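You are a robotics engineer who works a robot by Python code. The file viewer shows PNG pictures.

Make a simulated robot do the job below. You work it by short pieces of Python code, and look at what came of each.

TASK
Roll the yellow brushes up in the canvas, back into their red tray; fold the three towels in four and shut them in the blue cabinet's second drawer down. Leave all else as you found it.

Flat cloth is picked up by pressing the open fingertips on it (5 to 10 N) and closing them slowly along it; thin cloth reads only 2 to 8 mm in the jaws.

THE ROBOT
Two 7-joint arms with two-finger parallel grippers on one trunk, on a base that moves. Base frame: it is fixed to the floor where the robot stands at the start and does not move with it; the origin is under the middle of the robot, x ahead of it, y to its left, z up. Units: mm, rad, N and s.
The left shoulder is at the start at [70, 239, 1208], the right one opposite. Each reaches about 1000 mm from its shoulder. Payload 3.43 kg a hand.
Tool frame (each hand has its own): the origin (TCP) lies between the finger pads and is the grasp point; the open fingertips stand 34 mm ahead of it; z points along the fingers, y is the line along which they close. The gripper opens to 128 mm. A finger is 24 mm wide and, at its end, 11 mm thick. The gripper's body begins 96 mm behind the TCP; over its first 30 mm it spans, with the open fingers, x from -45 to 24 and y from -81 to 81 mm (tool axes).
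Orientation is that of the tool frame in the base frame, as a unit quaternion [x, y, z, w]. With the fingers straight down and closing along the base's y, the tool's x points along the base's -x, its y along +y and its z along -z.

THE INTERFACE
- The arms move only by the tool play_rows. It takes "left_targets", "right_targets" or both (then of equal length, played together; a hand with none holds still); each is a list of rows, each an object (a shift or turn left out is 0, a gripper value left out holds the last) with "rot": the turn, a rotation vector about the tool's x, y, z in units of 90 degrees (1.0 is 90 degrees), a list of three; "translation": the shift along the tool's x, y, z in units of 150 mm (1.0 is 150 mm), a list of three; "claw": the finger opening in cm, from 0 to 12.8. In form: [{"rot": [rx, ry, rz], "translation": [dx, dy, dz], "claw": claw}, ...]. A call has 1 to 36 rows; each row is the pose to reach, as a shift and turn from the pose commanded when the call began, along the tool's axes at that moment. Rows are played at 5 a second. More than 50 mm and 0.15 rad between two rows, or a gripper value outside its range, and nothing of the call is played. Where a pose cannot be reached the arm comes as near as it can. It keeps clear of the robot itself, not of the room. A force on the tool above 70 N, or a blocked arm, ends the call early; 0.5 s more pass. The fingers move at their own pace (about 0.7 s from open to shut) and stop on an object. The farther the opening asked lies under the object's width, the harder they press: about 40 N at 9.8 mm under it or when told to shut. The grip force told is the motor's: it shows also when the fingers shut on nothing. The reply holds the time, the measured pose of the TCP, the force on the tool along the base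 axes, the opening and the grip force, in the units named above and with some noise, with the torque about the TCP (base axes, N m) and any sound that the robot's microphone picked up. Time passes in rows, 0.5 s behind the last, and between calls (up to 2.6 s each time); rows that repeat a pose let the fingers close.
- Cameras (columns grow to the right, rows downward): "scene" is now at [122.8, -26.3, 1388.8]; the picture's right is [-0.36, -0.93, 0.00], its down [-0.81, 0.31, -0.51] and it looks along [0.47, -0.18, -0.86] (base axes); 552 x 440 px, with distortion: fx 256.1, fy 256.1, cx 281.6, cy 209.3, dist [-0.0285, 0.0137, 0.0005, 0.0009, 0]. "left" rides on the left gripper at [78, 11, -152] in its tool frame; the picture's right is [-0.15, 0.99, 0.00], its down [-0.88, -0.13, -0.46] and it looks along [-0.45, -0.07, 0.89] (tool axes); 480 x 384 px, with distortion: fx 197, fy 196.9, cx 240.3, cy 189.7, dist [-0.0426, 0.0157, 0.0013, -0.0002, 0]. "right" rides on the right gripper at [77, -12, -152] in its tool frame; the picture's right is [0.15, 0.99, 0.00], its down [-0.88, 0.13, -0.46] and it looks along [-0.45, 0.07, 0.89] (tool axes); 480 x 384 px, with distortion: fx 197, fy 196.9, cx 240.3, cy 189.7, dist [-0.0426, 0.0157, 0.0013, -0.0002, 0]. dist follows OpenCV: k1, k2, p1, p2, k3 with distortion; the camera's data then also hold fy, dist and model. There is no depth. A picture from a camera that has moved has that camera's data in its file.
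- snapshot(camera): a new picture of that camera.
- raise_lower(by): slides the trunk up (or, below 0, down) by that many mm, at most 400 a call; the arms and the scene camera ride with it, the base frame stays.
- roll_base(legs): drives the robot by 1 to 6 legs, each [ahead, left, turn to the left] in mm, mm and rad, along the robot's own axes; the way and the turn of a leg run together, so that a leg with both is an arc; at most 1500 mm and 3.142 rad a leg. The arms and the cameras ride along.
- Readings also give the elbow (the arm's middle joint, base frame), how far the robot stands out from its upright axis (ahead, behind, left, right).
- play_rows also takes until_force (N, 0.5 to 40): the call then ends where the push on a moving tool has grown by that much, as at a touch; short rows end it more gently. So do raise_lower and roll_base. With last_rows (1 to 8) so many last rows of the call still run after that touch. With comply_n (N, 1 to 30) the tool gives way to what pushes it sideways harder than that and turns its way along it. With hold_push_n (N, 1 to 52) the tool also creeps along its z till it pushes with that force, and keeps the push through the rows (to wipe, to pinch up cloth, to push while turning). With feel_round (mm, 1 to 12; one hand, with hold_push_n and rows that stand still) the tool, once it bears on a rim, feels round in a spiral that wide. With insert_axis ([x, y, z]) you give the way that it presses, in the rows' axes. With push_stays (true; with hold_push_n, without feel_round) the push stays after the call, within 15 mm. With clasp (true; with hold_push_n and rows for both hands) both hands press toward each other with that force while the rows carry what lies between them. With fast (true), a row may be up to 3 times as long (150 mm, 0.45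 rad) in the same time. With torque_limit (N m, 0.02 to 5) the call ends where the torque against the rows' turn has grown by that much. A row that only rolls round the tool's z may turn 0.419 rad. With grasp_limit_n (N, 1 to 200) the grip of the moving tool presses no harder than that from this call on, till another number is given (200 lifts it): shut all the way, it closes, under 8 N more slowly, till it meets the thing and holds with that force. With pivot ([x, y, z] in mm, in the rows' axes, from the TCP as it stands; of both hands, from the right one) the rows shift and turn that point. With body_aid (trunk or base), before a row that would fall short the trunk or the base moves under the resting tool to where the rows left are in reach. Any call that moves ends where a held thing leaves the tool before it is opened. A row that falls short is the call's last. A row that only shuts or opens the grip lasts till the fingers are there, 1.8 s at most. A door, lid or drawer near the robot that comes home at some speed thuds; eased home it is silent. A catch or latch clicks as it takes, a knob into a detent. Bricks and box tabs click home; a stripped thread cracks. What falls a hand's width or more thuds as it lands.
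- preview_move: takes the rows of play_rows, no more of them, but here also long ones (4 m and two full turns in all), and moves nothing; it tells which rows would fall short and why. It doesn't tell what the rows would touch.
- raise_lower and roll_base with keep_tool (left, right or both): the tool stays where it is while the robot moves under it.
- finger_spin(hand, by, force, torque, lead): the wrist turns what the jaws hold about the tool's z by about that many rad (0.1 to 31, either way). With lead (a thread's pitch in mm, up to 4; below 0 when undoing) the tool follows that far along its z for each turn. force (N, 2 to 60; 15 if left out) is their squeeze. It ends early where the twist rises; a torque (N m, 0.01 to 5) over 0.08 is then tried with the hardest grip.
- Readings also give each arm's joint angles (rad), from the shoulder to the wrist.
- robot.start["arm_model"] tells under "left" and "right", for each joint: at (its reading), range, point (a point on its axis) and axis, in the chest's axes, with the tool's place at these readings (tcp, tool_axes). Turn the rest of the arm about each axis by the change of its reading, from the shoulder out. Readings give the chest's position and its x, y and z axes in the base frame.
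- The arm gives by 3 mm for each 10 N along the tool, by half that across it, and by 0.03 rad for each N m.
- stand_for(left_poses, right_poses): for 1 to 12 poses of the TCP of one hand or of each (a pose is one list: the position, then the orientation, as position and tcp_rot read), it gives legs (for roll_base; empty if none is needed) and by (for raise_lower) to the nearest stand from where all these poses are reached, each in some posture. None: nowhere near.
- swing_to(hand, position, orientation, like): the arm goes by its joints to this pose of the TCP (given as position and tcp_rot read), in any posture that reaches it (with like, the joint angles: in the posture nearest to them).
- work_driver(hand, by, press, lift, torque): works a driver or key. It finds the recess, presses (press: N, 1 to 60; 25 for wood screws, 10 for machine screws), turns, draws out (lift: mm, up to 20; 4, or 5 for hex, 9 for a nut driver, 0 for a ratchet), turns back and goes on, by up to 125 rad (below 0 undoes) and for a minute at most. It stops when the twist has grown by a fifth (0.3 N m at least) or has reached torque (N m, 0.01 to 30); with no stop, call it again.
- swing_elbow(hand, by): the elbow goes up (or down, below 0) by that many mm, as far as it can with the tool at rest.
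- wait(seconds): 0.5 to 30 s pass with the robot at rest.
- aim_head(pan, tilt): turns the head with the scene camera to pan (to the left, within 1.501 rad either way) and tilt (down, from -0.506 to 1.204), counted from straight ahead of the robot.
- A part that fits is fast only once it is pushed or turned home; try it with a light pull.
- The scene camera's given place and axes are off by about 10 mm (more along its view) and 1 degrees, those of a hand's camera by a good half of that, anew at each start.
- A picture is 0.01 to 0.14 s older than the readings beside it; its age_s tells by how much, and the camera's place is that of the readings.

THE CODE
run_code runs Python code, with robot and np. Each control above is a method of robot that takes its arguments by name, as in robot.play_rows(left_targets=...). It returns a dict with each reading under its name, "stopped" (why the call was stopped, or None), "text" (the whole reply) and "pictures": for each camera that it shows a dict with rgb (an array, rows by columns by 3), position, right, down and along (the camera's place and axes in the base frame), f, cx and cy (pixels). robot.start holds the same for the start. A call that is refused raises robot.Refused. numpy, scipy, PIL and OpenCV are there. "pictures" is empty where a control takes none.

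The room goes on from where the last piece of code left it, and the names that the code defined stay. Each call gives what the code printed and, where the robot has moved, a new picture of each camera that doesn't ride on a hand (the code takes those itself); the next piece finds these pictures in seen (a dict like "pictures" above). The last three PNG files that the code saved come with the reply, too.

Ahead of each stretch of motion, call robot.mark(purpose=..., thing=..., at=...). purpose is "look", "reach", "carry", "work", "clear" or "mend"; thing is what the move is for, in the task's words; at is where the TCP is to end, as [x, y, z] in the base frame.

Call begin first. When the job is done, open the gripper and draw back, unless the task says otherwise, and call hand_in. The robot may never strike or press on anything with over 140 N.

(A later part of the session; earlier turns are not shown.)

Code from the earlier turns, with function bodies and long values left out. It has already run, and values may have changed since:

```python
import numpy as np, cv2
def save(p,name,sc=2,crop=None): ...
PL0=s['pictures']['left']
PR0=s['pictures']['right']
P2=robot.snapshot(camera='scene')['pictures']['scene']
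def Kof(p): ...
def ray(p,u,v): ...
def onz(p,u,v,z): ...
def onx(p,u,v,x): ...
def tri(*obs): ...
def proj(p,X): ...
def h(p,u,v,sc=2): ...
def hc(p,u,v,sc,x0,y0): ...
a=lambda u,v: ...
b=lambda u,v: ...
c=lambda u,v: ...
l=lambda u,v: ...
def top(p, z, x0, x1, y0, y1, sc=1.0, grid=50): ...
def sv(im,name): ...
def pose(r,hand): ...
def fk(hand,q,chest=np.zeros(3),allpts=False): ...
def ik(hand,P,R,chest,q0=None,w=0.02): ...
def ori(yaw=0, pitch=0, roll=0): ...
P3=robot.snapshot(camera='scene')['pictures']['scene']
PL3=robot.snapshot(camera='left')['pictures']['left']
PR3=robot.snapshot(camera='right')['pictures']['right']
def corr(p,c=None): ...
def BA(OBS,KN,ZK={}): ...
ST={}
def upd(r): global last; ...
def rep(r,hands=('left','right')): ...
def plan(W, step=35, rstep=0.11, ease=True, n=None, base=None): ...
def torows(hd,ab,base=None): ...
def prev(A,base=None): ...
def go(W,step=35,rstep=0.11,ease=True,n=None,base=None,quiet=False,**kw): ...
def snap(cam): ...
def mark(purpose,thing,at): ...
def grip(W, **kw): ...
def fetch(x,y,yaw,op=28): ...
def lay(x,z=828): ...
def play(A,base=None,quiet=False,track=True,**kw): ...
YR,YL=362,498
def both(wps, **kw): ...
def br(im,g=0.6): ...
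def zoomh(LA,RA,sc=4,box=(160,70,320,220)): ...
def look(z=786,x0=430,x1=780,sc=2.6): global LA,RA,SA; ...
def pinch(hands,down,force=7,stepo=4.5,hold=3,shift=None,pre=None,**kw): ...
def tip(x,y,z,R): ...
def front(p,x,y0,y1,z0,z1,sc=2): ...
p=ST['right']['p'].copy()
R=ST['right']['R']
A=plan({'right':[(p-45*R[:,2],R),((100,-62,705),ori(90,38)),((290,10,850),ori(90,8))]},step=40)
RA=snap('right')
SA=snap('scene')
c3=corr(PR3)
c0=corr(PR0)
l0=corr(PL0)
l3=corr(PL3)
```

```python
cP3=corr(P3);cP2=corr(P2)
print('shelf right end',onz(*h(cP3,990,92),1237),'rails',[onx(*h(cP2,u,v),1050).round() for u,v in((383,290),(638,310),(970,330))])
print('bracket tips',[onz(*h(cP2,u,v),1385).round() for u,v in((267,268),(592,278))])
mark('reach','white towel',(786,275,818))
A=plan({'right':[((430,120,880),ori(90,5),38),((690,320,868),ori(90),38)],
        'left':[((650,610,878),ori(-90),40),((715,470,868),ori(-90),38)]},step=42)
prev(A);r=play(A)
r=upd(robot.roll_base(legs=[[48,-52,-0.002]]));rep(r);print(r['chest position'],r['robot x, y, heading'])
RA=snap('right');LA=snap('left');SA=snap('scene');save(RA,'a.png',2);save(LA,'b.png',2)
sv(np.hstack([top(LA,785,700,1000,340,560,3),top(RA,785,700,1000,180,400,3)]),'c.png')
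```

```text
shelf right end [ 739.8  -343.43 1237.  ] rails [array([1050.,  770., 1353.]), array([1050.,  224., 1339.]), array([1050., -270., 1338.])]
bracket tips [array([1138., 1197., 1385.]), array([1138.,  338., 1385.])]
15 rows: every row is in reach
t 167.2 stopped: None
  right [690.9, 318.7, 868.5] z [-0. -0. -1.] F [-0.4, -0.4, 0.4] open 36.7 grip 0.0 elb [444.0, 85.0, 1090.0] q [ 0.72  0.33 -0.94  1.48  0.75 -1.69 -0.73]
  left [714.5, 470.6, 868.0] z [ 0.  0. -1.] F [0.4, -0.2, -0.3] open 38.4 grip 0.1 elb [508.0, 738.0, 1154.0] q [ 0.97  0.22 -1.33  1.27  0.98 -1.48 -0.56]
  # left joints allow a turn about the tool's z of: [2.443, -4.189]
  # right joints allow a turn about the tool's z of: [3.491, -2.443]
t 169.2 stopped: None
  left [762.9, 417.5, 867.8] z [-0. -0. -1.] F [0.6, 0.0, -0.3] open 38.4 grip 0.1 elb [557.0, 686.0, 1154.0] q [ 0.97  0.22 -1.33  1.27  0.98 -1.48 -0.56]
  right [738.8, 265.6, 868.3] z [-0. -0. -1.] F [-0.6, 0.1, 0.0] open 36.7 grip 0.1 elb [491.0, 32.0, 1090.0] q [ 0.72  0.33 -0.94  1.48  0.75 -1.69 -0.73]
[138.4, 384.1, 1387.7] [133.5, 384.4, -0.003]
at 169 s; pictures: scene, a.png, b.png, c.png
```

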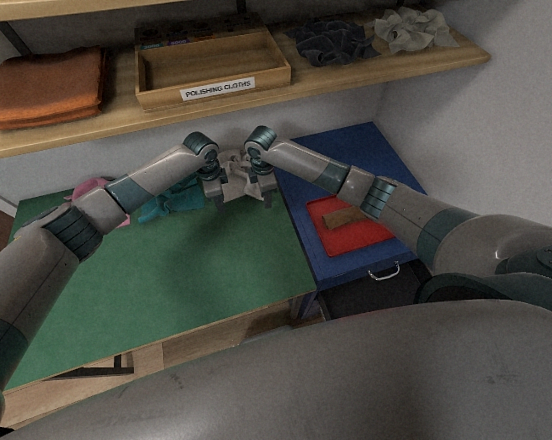

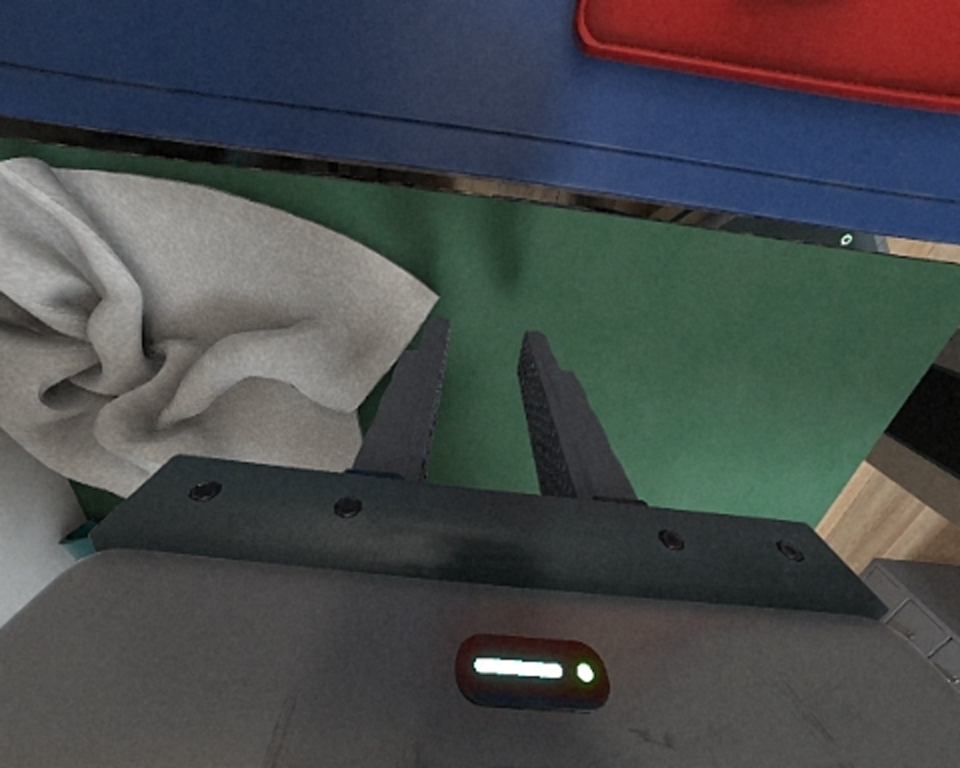

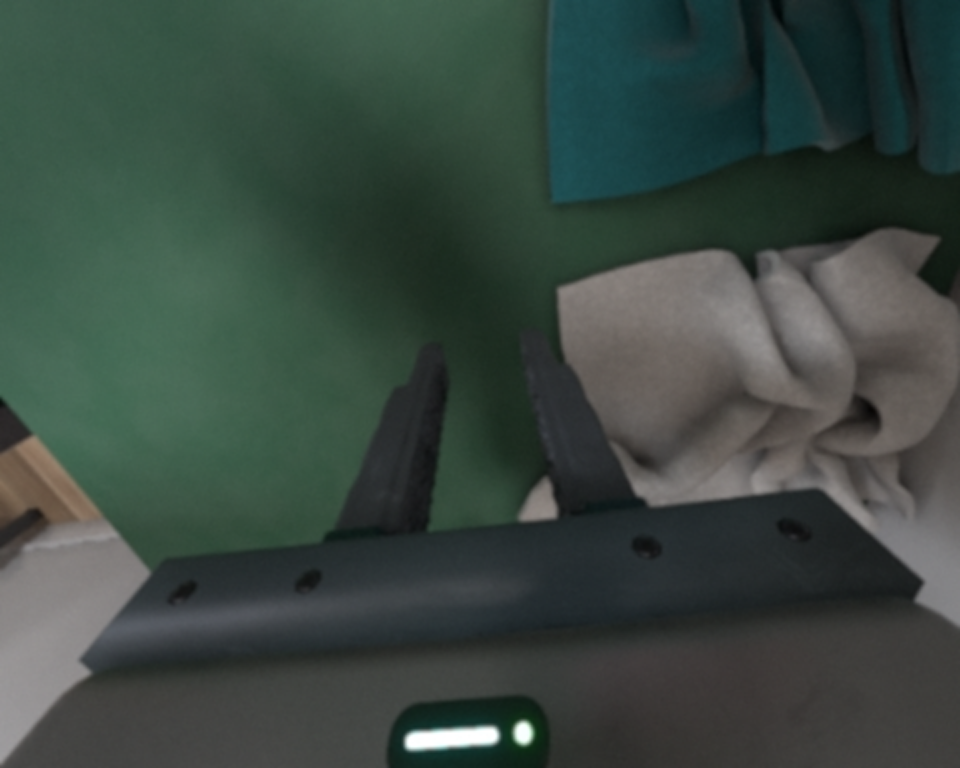

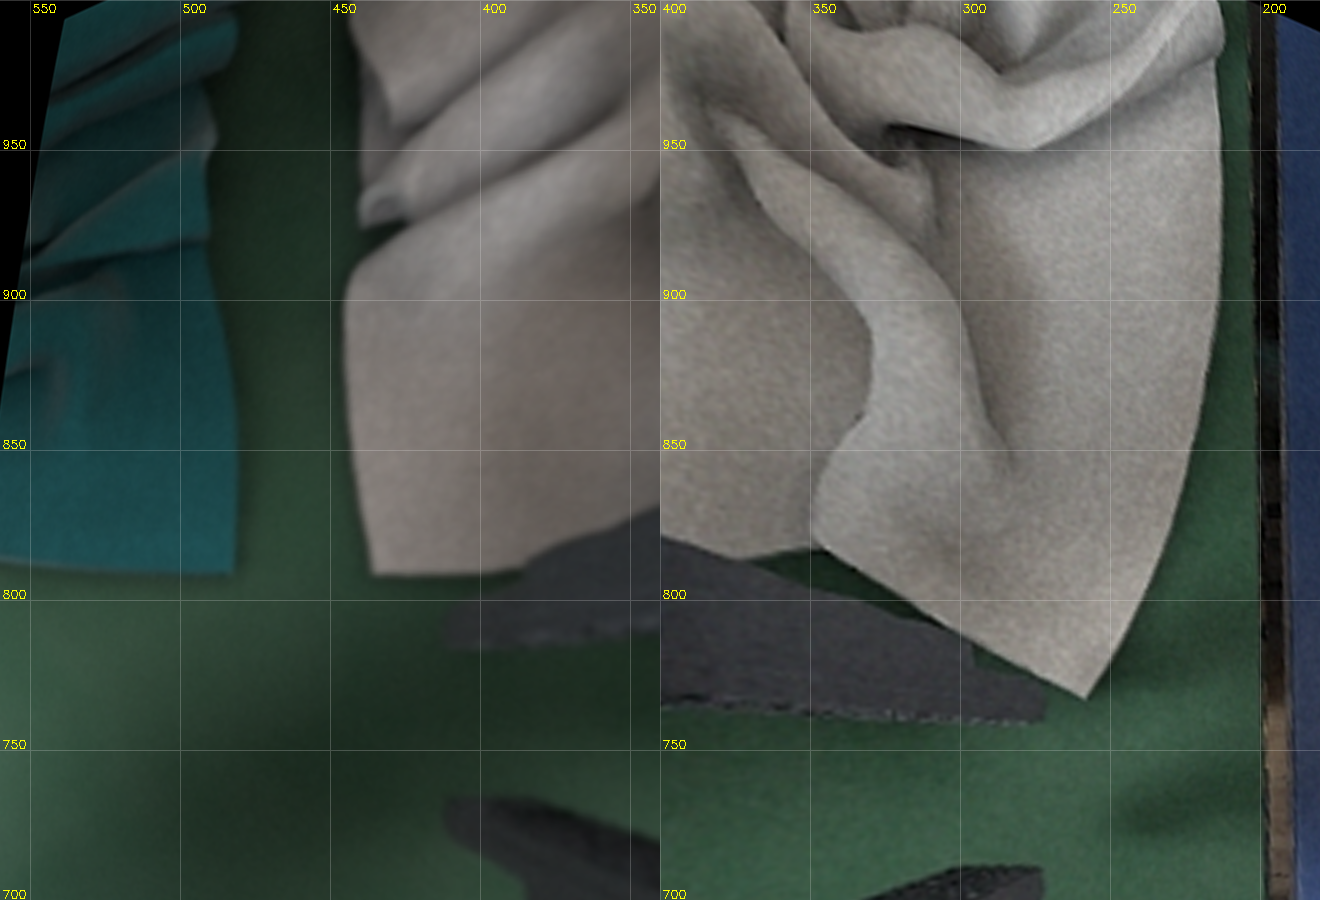

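```python
def pinch(hands,down,force=7,stepo=5,hold=3,shift=None,pre=None,lim=200,**kw):
    o0=max(ST[hd]['o'] for hd in hands);n=int(np.ceil((o0-10)/stepo));A={}
    for hd in hands:
        p=ST[hd]['p']+(0 if pre is None else np.array(pre[hd],float));R=ST[hd]['R'];z=R[:,2];d=down[hd] if isinstance(down,dict) else down
        sh=np.zeros(3) if shift is None or hd not in shift else np.array(shift[hd],float)
        rows=[(p+z*d*0.7,R,None)]+[(p+z*d,R,None)]*hold
        rows+=[(p+z*d+sh*(i-1)/(n+1),R,ST[hd]['o']+(10-ST[hd]['o'])*i/n) for i in range(1,n+1)]+[(p+z*d+sh,R,0)]*2
        A[hd]=rows
    return play(A,hold_push_n=force,grasp_limit_n=lim,**kw)
A=plan({'right':[((783,264,848),ori(68),42),((790.5,263.5,824),ori(64))],
        'left':[((817,420,848),ori(-90),42),((826,420,824),ori(-90))]},step=22)
prev(A);r=play(A)
mark('work','white towel',(790,263,817))
r=pinch(['right','left'],6)
RA=snap('right');LA=snap('left');SA=snap('scene');save(RA,'a.png',2);save(LA,'b.png',2)
```

```text
7 rows: every row is in reach
t 172.0 stopped: None
  right [790.6, 263.2, 823.9] z [-0. -0. -1.] F [-0.4, 0.3, 0.4] open 42.8 grip 0.1 elb [504.0, 79.0, 1088.0] q [ 0.74  0.21 -0.86  1.16  0.65 -1.57 -0.48]
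  left [826.1, 420.1, 824.4] z [ 0.  0. -1.] F [0.6, -0.2, 0.3] open 41.5 grip 0.2 elb [566.0, 621.0, 1160.0] q [ 0.99  0.07 -1.31  0.83  1.   -1.33 -0.82]
  # left joints allow a turn about the tool's z of: [2.094, -4.189]
  # right joints allow a turn about the tool's z of: [3.84, -2.793]
t 182.1 stopped: None
  right [791.8, 263.0, 817.8] z [ 0.  0. -1.] F [2.6, -0.5, 6.0] open 5.1 grip 40.1 elb [503.0, 81.0, 1087.0] q [ 0.73  0.21 -0.86  1.14  0.65 -1.55 -0.49]
  left [826.7, 418.9, 817.3] z [ 0.01  0.   -1.  ] F [0.6, -1.1, 6.8] open 4.1 grip 40.5 elb [564.0, 615.0, 1157.0] q [ 0.98  0.05 -1.3   0.8   0.98 -1.31 -0.83]
  # left joints allow a turn about the tool's z of: [2.094, -4.189]
  # right joints allow a turn about the tool's z of: [3.84, -2.793]
at 182 s; pictures: scene, a.png, b.png
```

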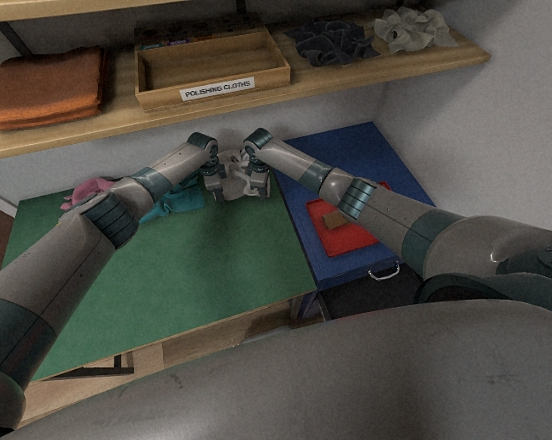

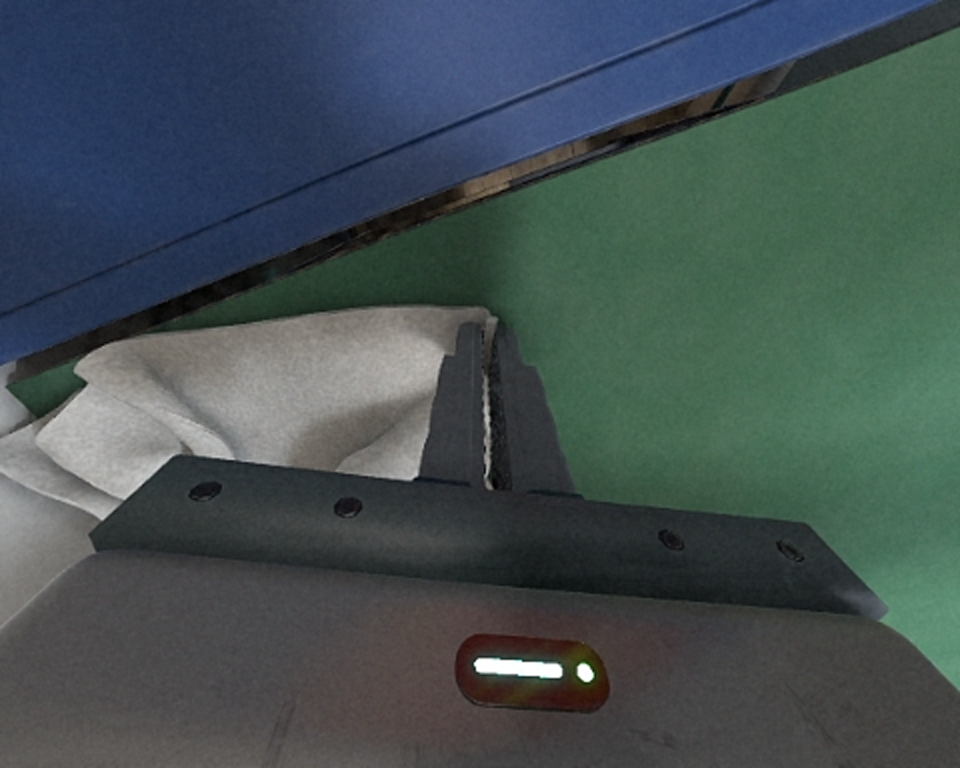

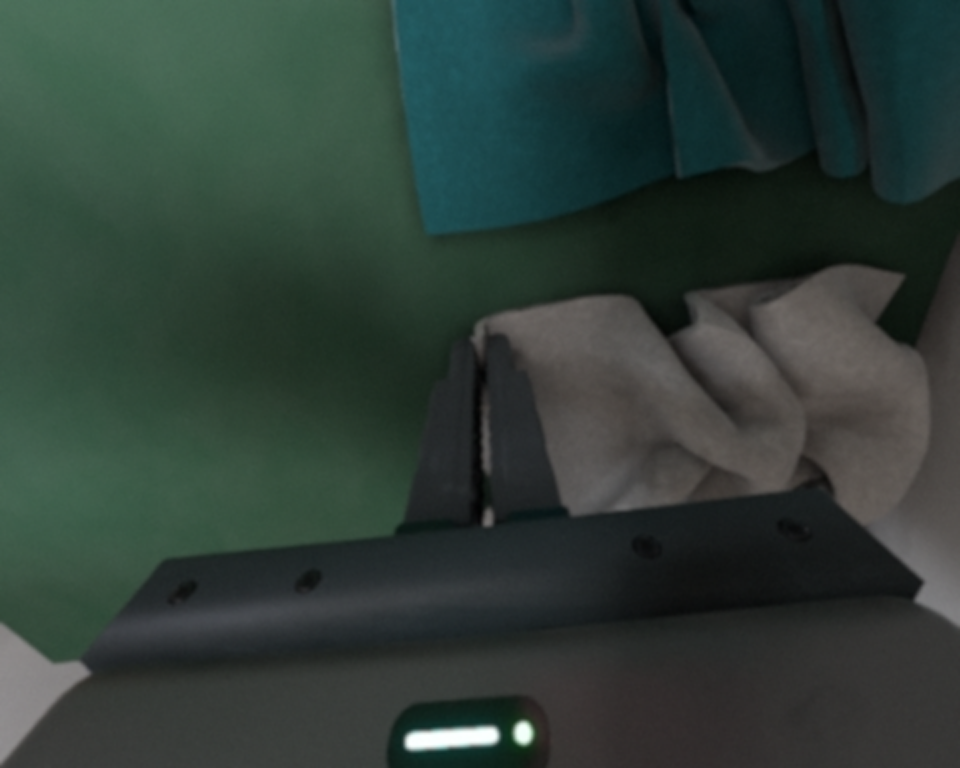

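```python
mark('work','white towel',(540,270,1130))
A=plan({'right':[((770,262,835),ori(72)),((690,258,860),ori(85)),((595,262,965),ori(90)),((545,268,1130),ori(90))],
        'left':[((798,425,835),ori(-90)),((695,455,860),ori(-90)),((595,472,965),ori(-90)),((545,483,1130),ori(-90))]},step=30)
pv=prev(A)
if 'every row' in pv['text']: r=play(A)
RA=snap('right');LA=snap('left');SA=snap('scene');save(RA,'a.png',2);save(LA,'b.png',2);save(SA,'c.png',2)
```

```text
19 rows: every row is in reach
t 186.3 stopped: None
  right [544.8, 268.9, 1127.1] z [-0. -0. -1.] F [0.0, -0.3, -0.5] open 5.1 grip 40.0 elb [572.0, -63.0, 1315.0] q [ 1.36  0.58 -1.41  2.37  1.48 -1.73  0.19]
  left [546.4, 483.9, 1128.7] z [-0.01  0.   -1.  ] F [0.3, -0.3, -0.6] open 4.1 grip 39.9 elb [579.0, 816.0, 1315.0] q [ 1.37  0.54 -1.41  2.34  1.49 -1.74  0.21]
  # left joints allow a turn about the tool's z of: [3.142, -2.793]
  # right joints allow a turn about the tool's z of: [2.793, -3.142]
at 187 s; pictures: scene, a.png, b.png, c.png
```

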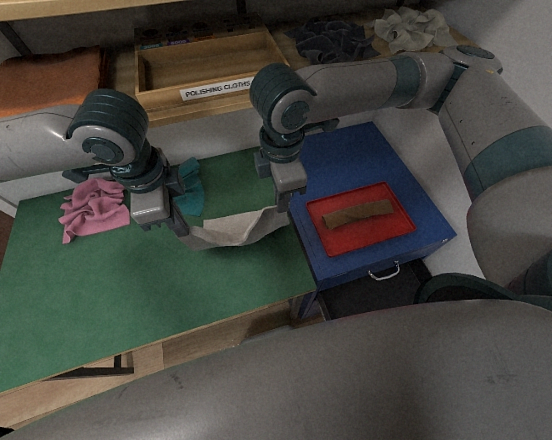

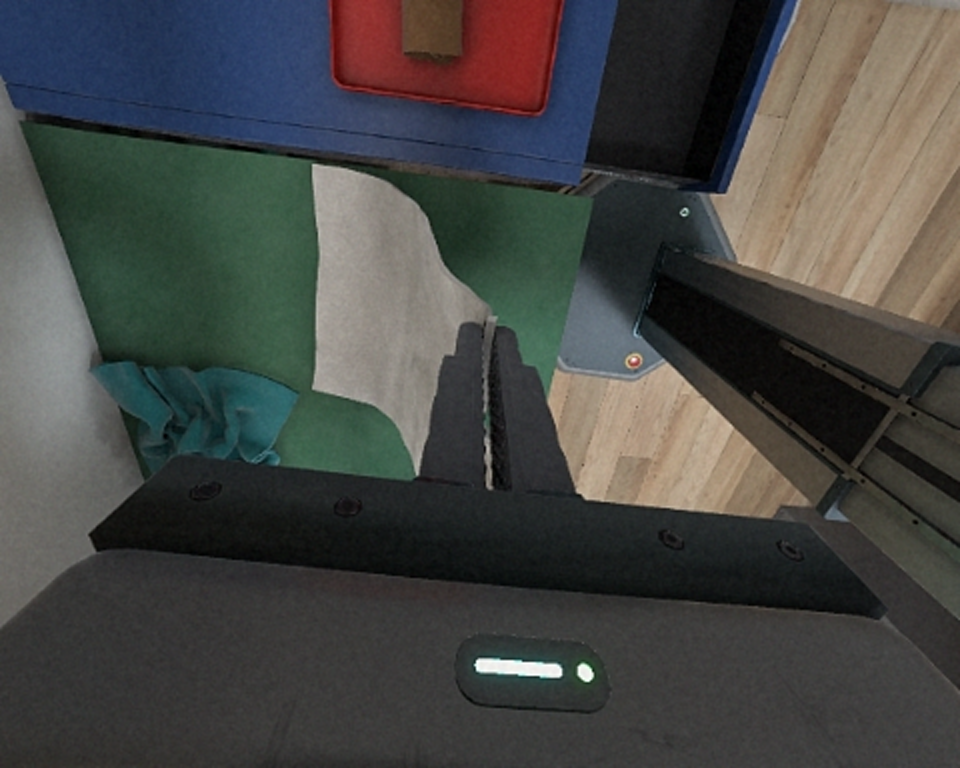

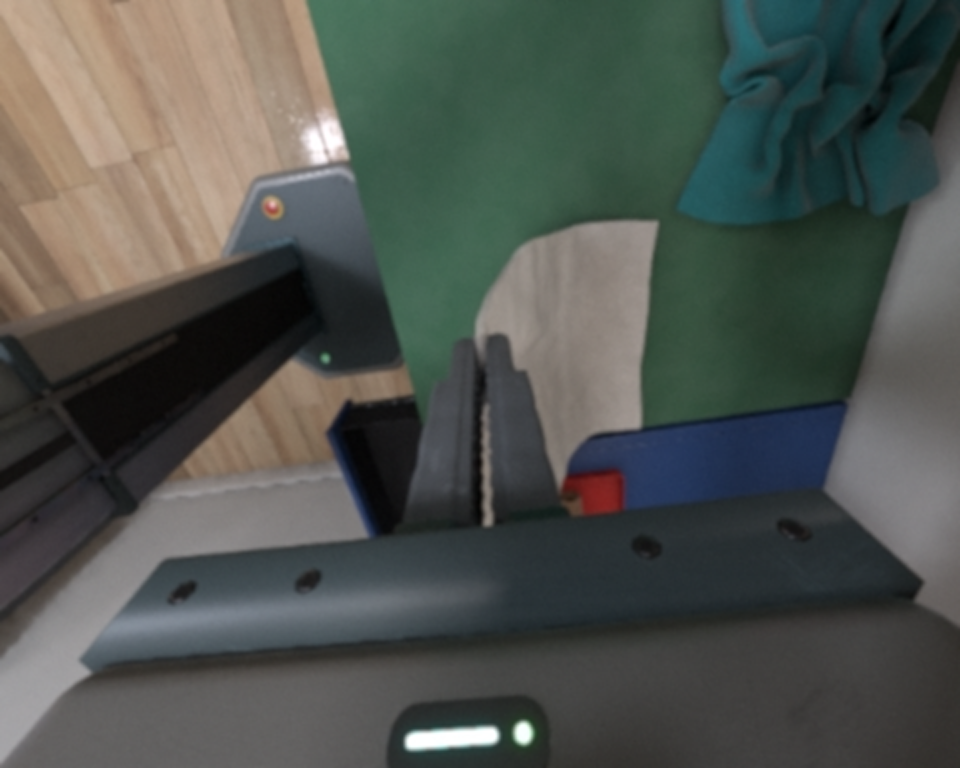

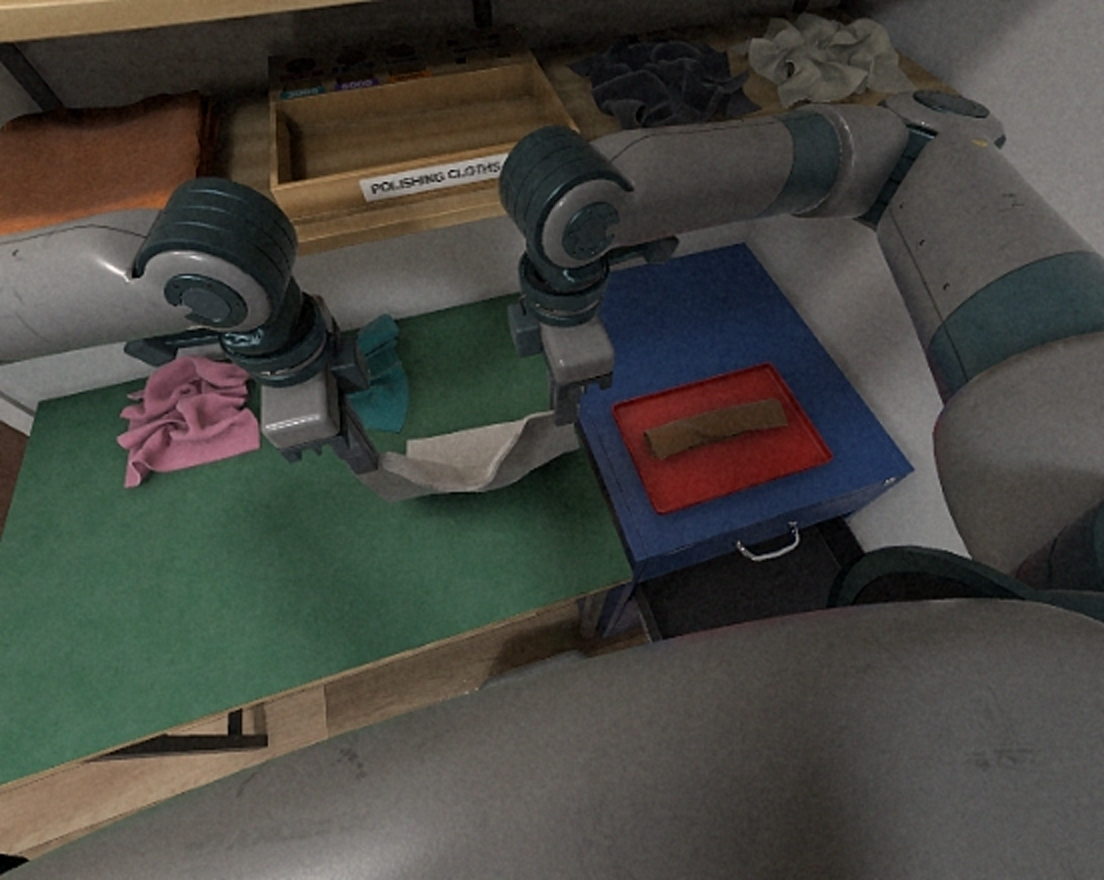

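```python
print('far right',tri(h(RA,312,165),h(LA,641,430)),onz(*h(RA,312,165),784))
print('far left',tri(h(RA,313,388),h(LA,657,221),h(SA,407,441)),onz(*h(LA,657,221),784))
sv(np.hstack([top(LA,784,480,1060,380,780,1.7),top(RA,784,480,1060,130,530,1.7)]),'a.png')
def sidecurve(P,pts,y): 
    out=[]
    for u,v in pts:
        o,d=ray(*h(P,u,v));out.append((o+d*(y-o[1])/d[1]).round())
    return np.array(out)
print(sidecurve(LA,[(657,221),(600,221),(560,230),(523,243),(498,280),(478,320)],500))
print(sidecurve(RA,[(313,388),(375,405),(400,432),(415,470)],500))
save(SA,'b.png',7,(160,170,320,280))
```

```text
far right (array([739.01, 206.93, 796.8 ]), [0.3, 0.3]) [744.17 207.29 784.  ]
far left (array([753.25, 493.95, 787.37]), [0.9, 2.3, 1.4]) [752.3  494.37 784.  ]
[[ 737.  500.  824.]
 [ 693.  500.  757.]
 [ 638.  500.  786.]
 [ 589.  500.  843.]
 [ 558.  500.  996.]
 [ 545.  500. 1080.]]
[[758. 500. 778.]
 [662. 500. 803.]
 [617. 500. 860.]
 [588. 500. 929.]]
at 187 s; pictures: a.png, b.png
```

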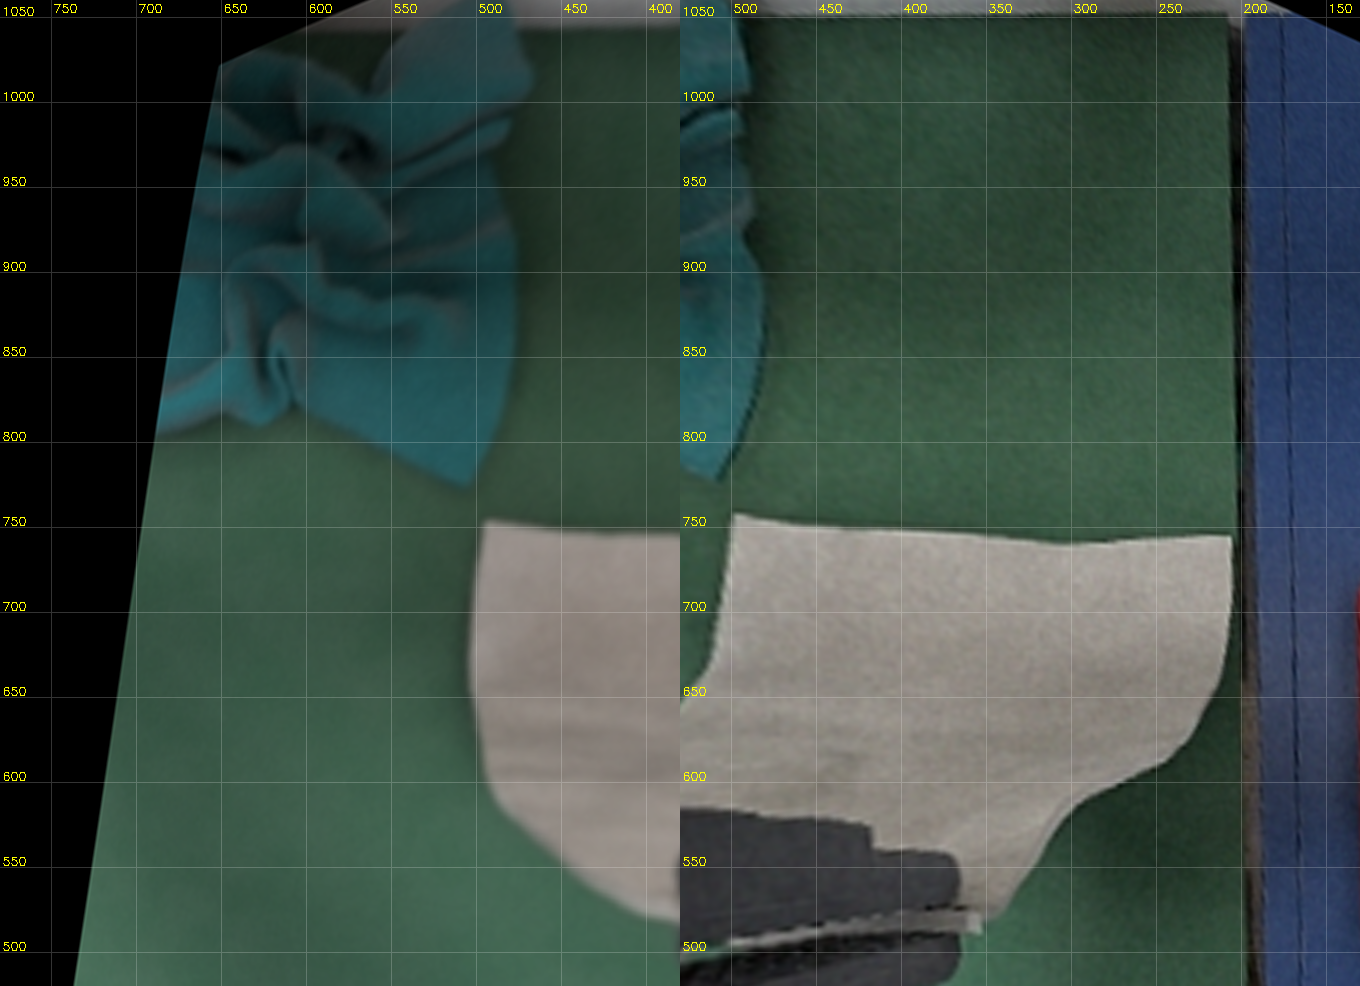

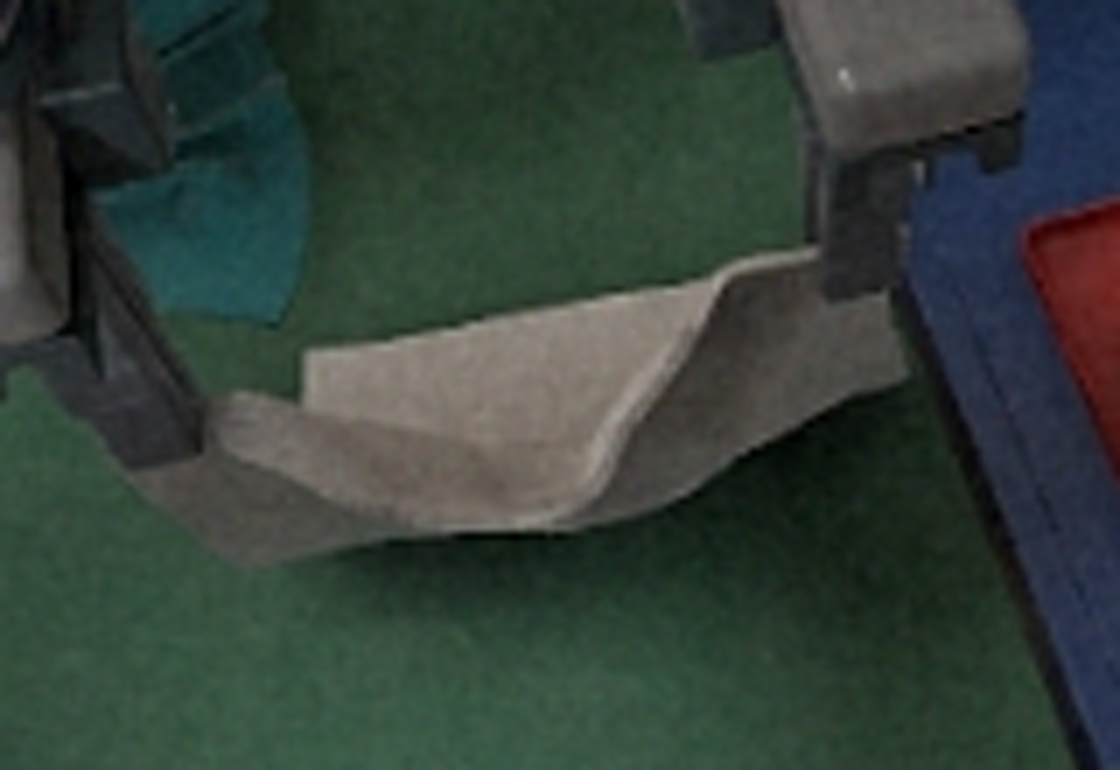

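```python
def both(wps,**kw):
    W={}
    for hd,yaw in(('right',90),('left',-90)):
        W[hd]=[]
        for x,hh,pt,c in wps:
            R=ori(yaw,pt);y=YR if hd=='right' else YL
            W[hd].append((np.array([x,y,781+hh])-34*R[:,2],R,c))
    return go(W,**kw)
YR,YL=230,480
mark('work','white towel',(492,230,1030))
r=both([(512,275,0,None),(492,215,0,None)],step=18)
def look2(x0=430,x1=820,y0=150,y1=560,z=784,sc=2.0):
    global RA,LA,SA
    RA=snap('right');LA=snap('left');SA=snap('scene')
    ym=(y0+y1)/2
    sv(np.hstack([top(LA,z,x0,x1,ym,y1,sc),top(RA,z,x0,x1,y0,ym,sc)]),'b.png')
    sv(np.hstack([cv2.resize(P['rgb'][:270],None,fx=1.5,fy=1.5,interpolation=cv2.INTER_CUBIC) for P in(RA,LA)]),'a.png')
    sv(top(SA,z,x0,x1,y0,y1,sc),'c.png')
look2()
```

```text
t 189.4 stopped: None
  right [491.9, 229.9, 1029.1] z [-0. -0. -1.] F [-0.1, 0.1, 0.5] open 5.1 grip 39.9 elb [522.0, -105.0, 1245.0] q [ 1.15  0.7  -1.54  2.48  1.18 -1.68  0.18]
  left [492.7, 480.5, 1029.7] z [-0.01  0.   -1.  ] F [0.6, -0.1, 0.0] open 4.1 grip 40.6 elb [559.0, 810.0, 1238.0] q [ 1.17  0.52 -1.57  2.42  1.2  -1.7   0.3 ]
  # left joints allow a turn about the tool's z of: [3.491, -2.793]
  # right joints allow a turn about the tool's z of: [2.967, -3.316]
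at 190 s; pictures: scene, b.png, a.png, c.png
```

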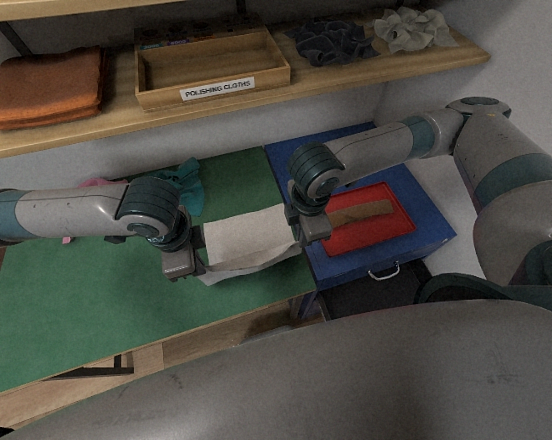

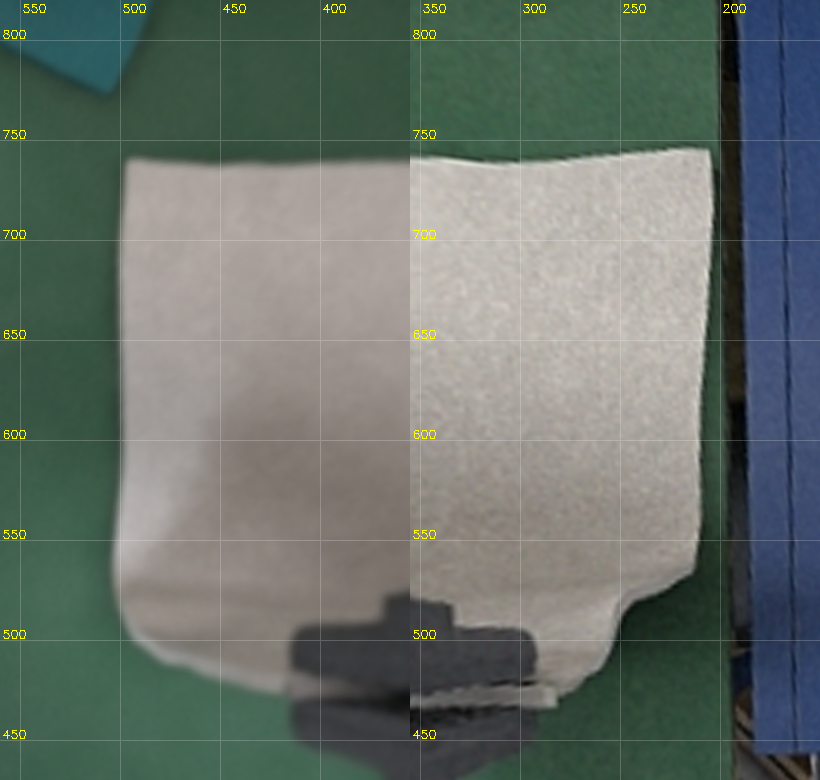

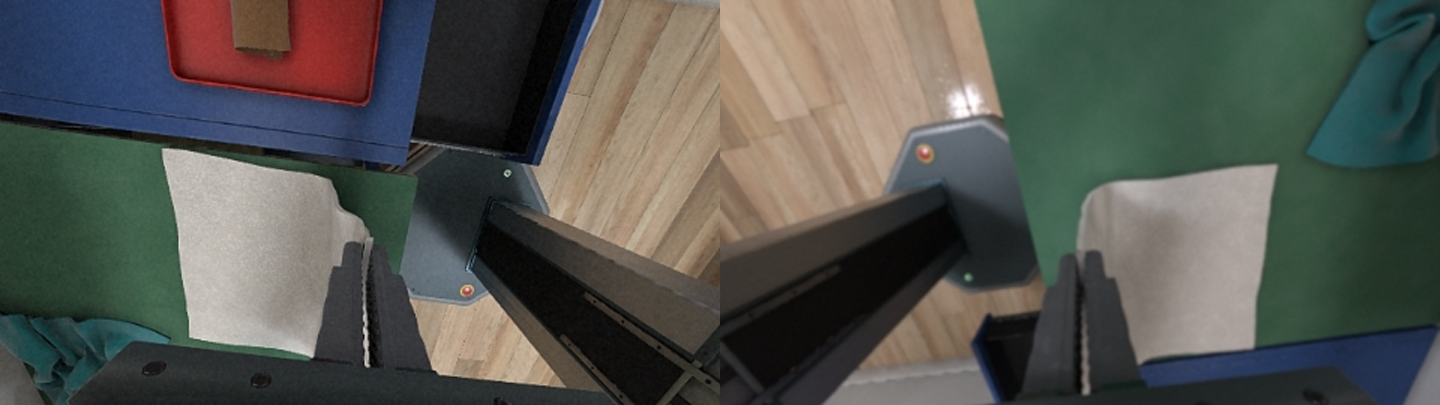

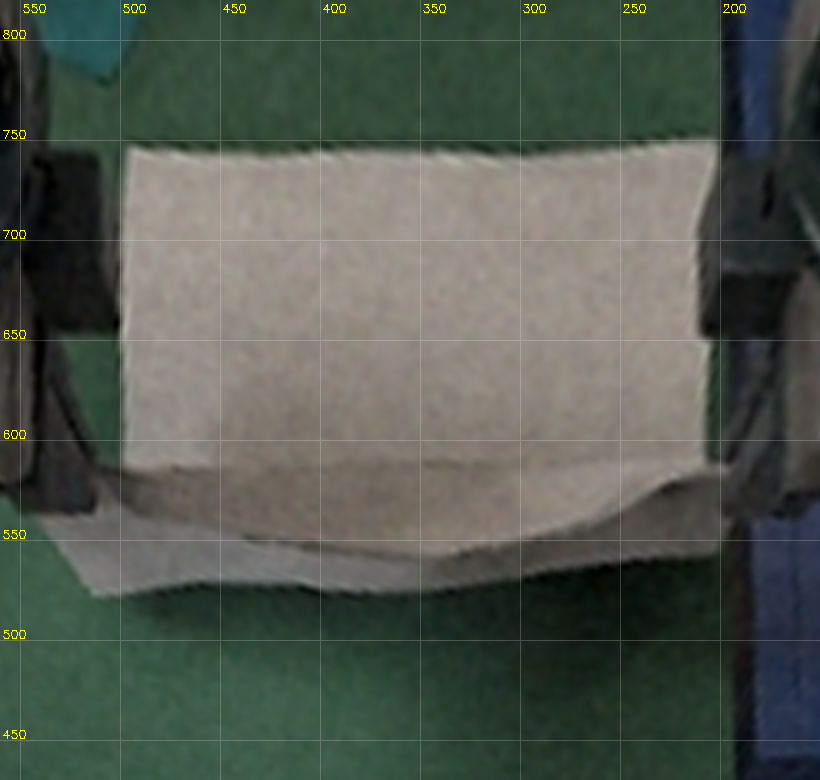

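```python
YR,YL=223,481
mark('work','white towel',(722,223,832))
r=both([(535,203,3,None),(600,172,8,None),(660,122,10,None),(703,62,5,None),(718,24,0,None)],step=22)
look2()
```

```text
t 194.0 stopped: None
  right [717.6, 222.7, 837.9] z [ 0. -0. -1.] F [0.1, 0.4, 0.3] open 5.1 grip 40.1 elb [536.0, -41.0, 1190.0] q [ 1.03  0.53 -1.59  1.52  1.1  -1.27 -0.5 ]
  left [717.0, 481.4, 837.5] z [-0. -0. -1.] F [0.8, 0.1, -0.3] open 4.1 grip 39.7 elb [556.0, 761.0, 1186.0] q [ 1.06  0.4  -1.63  1.47  1.11 -1.28 -0.42]
  # left joints allow a turn about the tool's z of: [2.618, -4.363]
  # right joints allow a turn about the tool's z of: [4.538, -2.618]
at 194 s; pictures: scene, b.png, a.png, c.png
```

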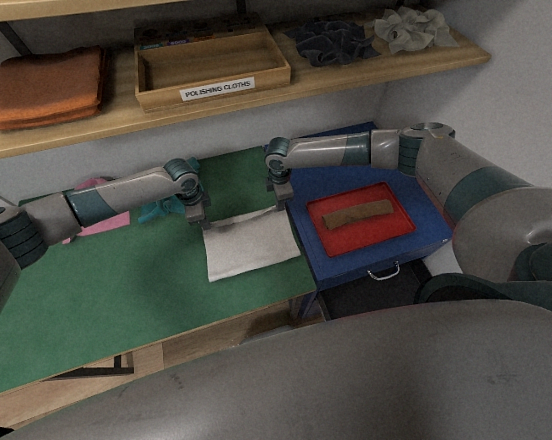

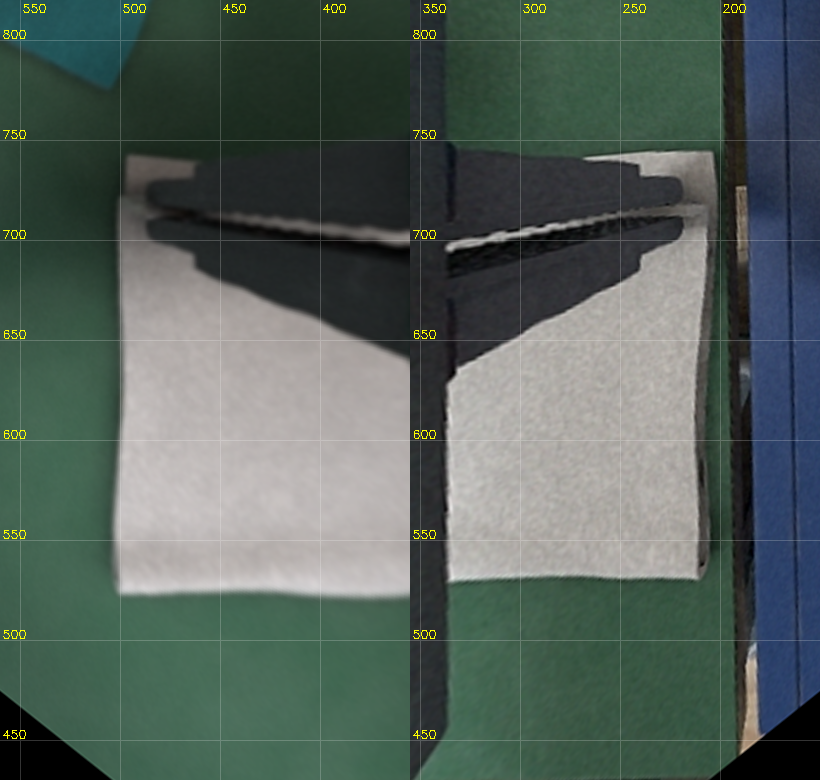

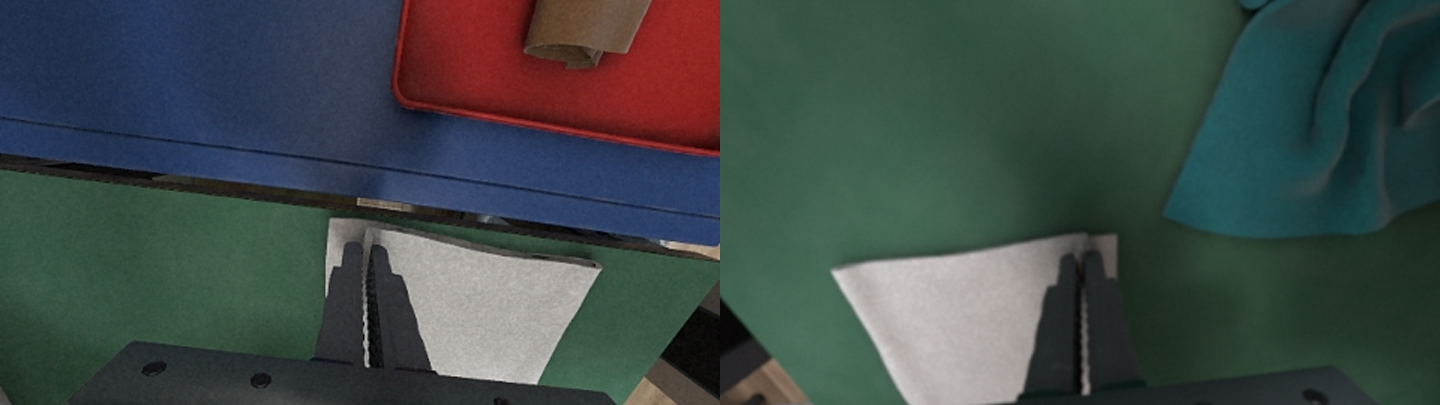

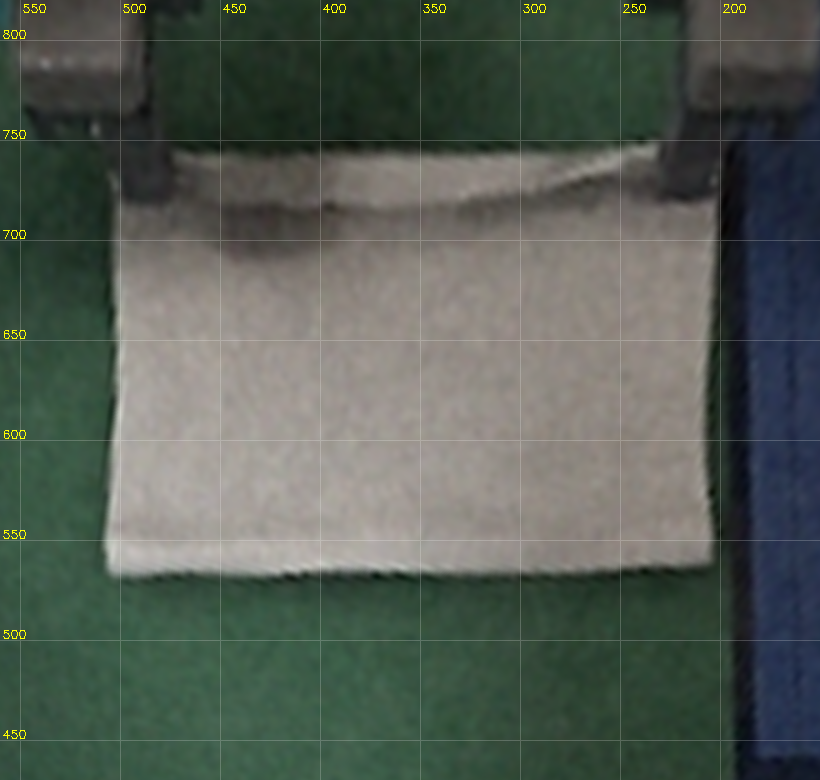

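```python
r=both([(721,12,0,None)],step=10,quiet=True)
mark('clear','white towel',(721,223,870))
grip({'right':(40,(0,0,2)),'left':(40,(0,0,2))},quiet=True)
r=both([(724,52,0,50)],step=14)
look2()
```

```text
t 198.4 stopped: None
  right [723.8, 222.8, 866.6] z [ 0. -0. -1.] F [0.1, 0.8, -0.1] open 49.6 grip 0.0 elb [542.0, -46.0, 1207.0] q [ 1.08  0.54 -1.59  1.56  1.14 -1.31 -0.49]
  left [724.1, 481.4, 865.2] z [-0. -0. -1.] F [0.2, -0.1, -0.4] open 49.0 grip 0.1 elb [561.0, 765.0, 1200.0] q [ 1.09  0.41 -1.61  1.5   1.13 -1.32 -0.42]
  # left joints allow a turn about the tool's z of: [2.618, -4.363]
  # right joints allow a turn about the tool's z of: [4.538, -2.618]
at 198 s; pictures: scene, b.png, a.png, c.png
```

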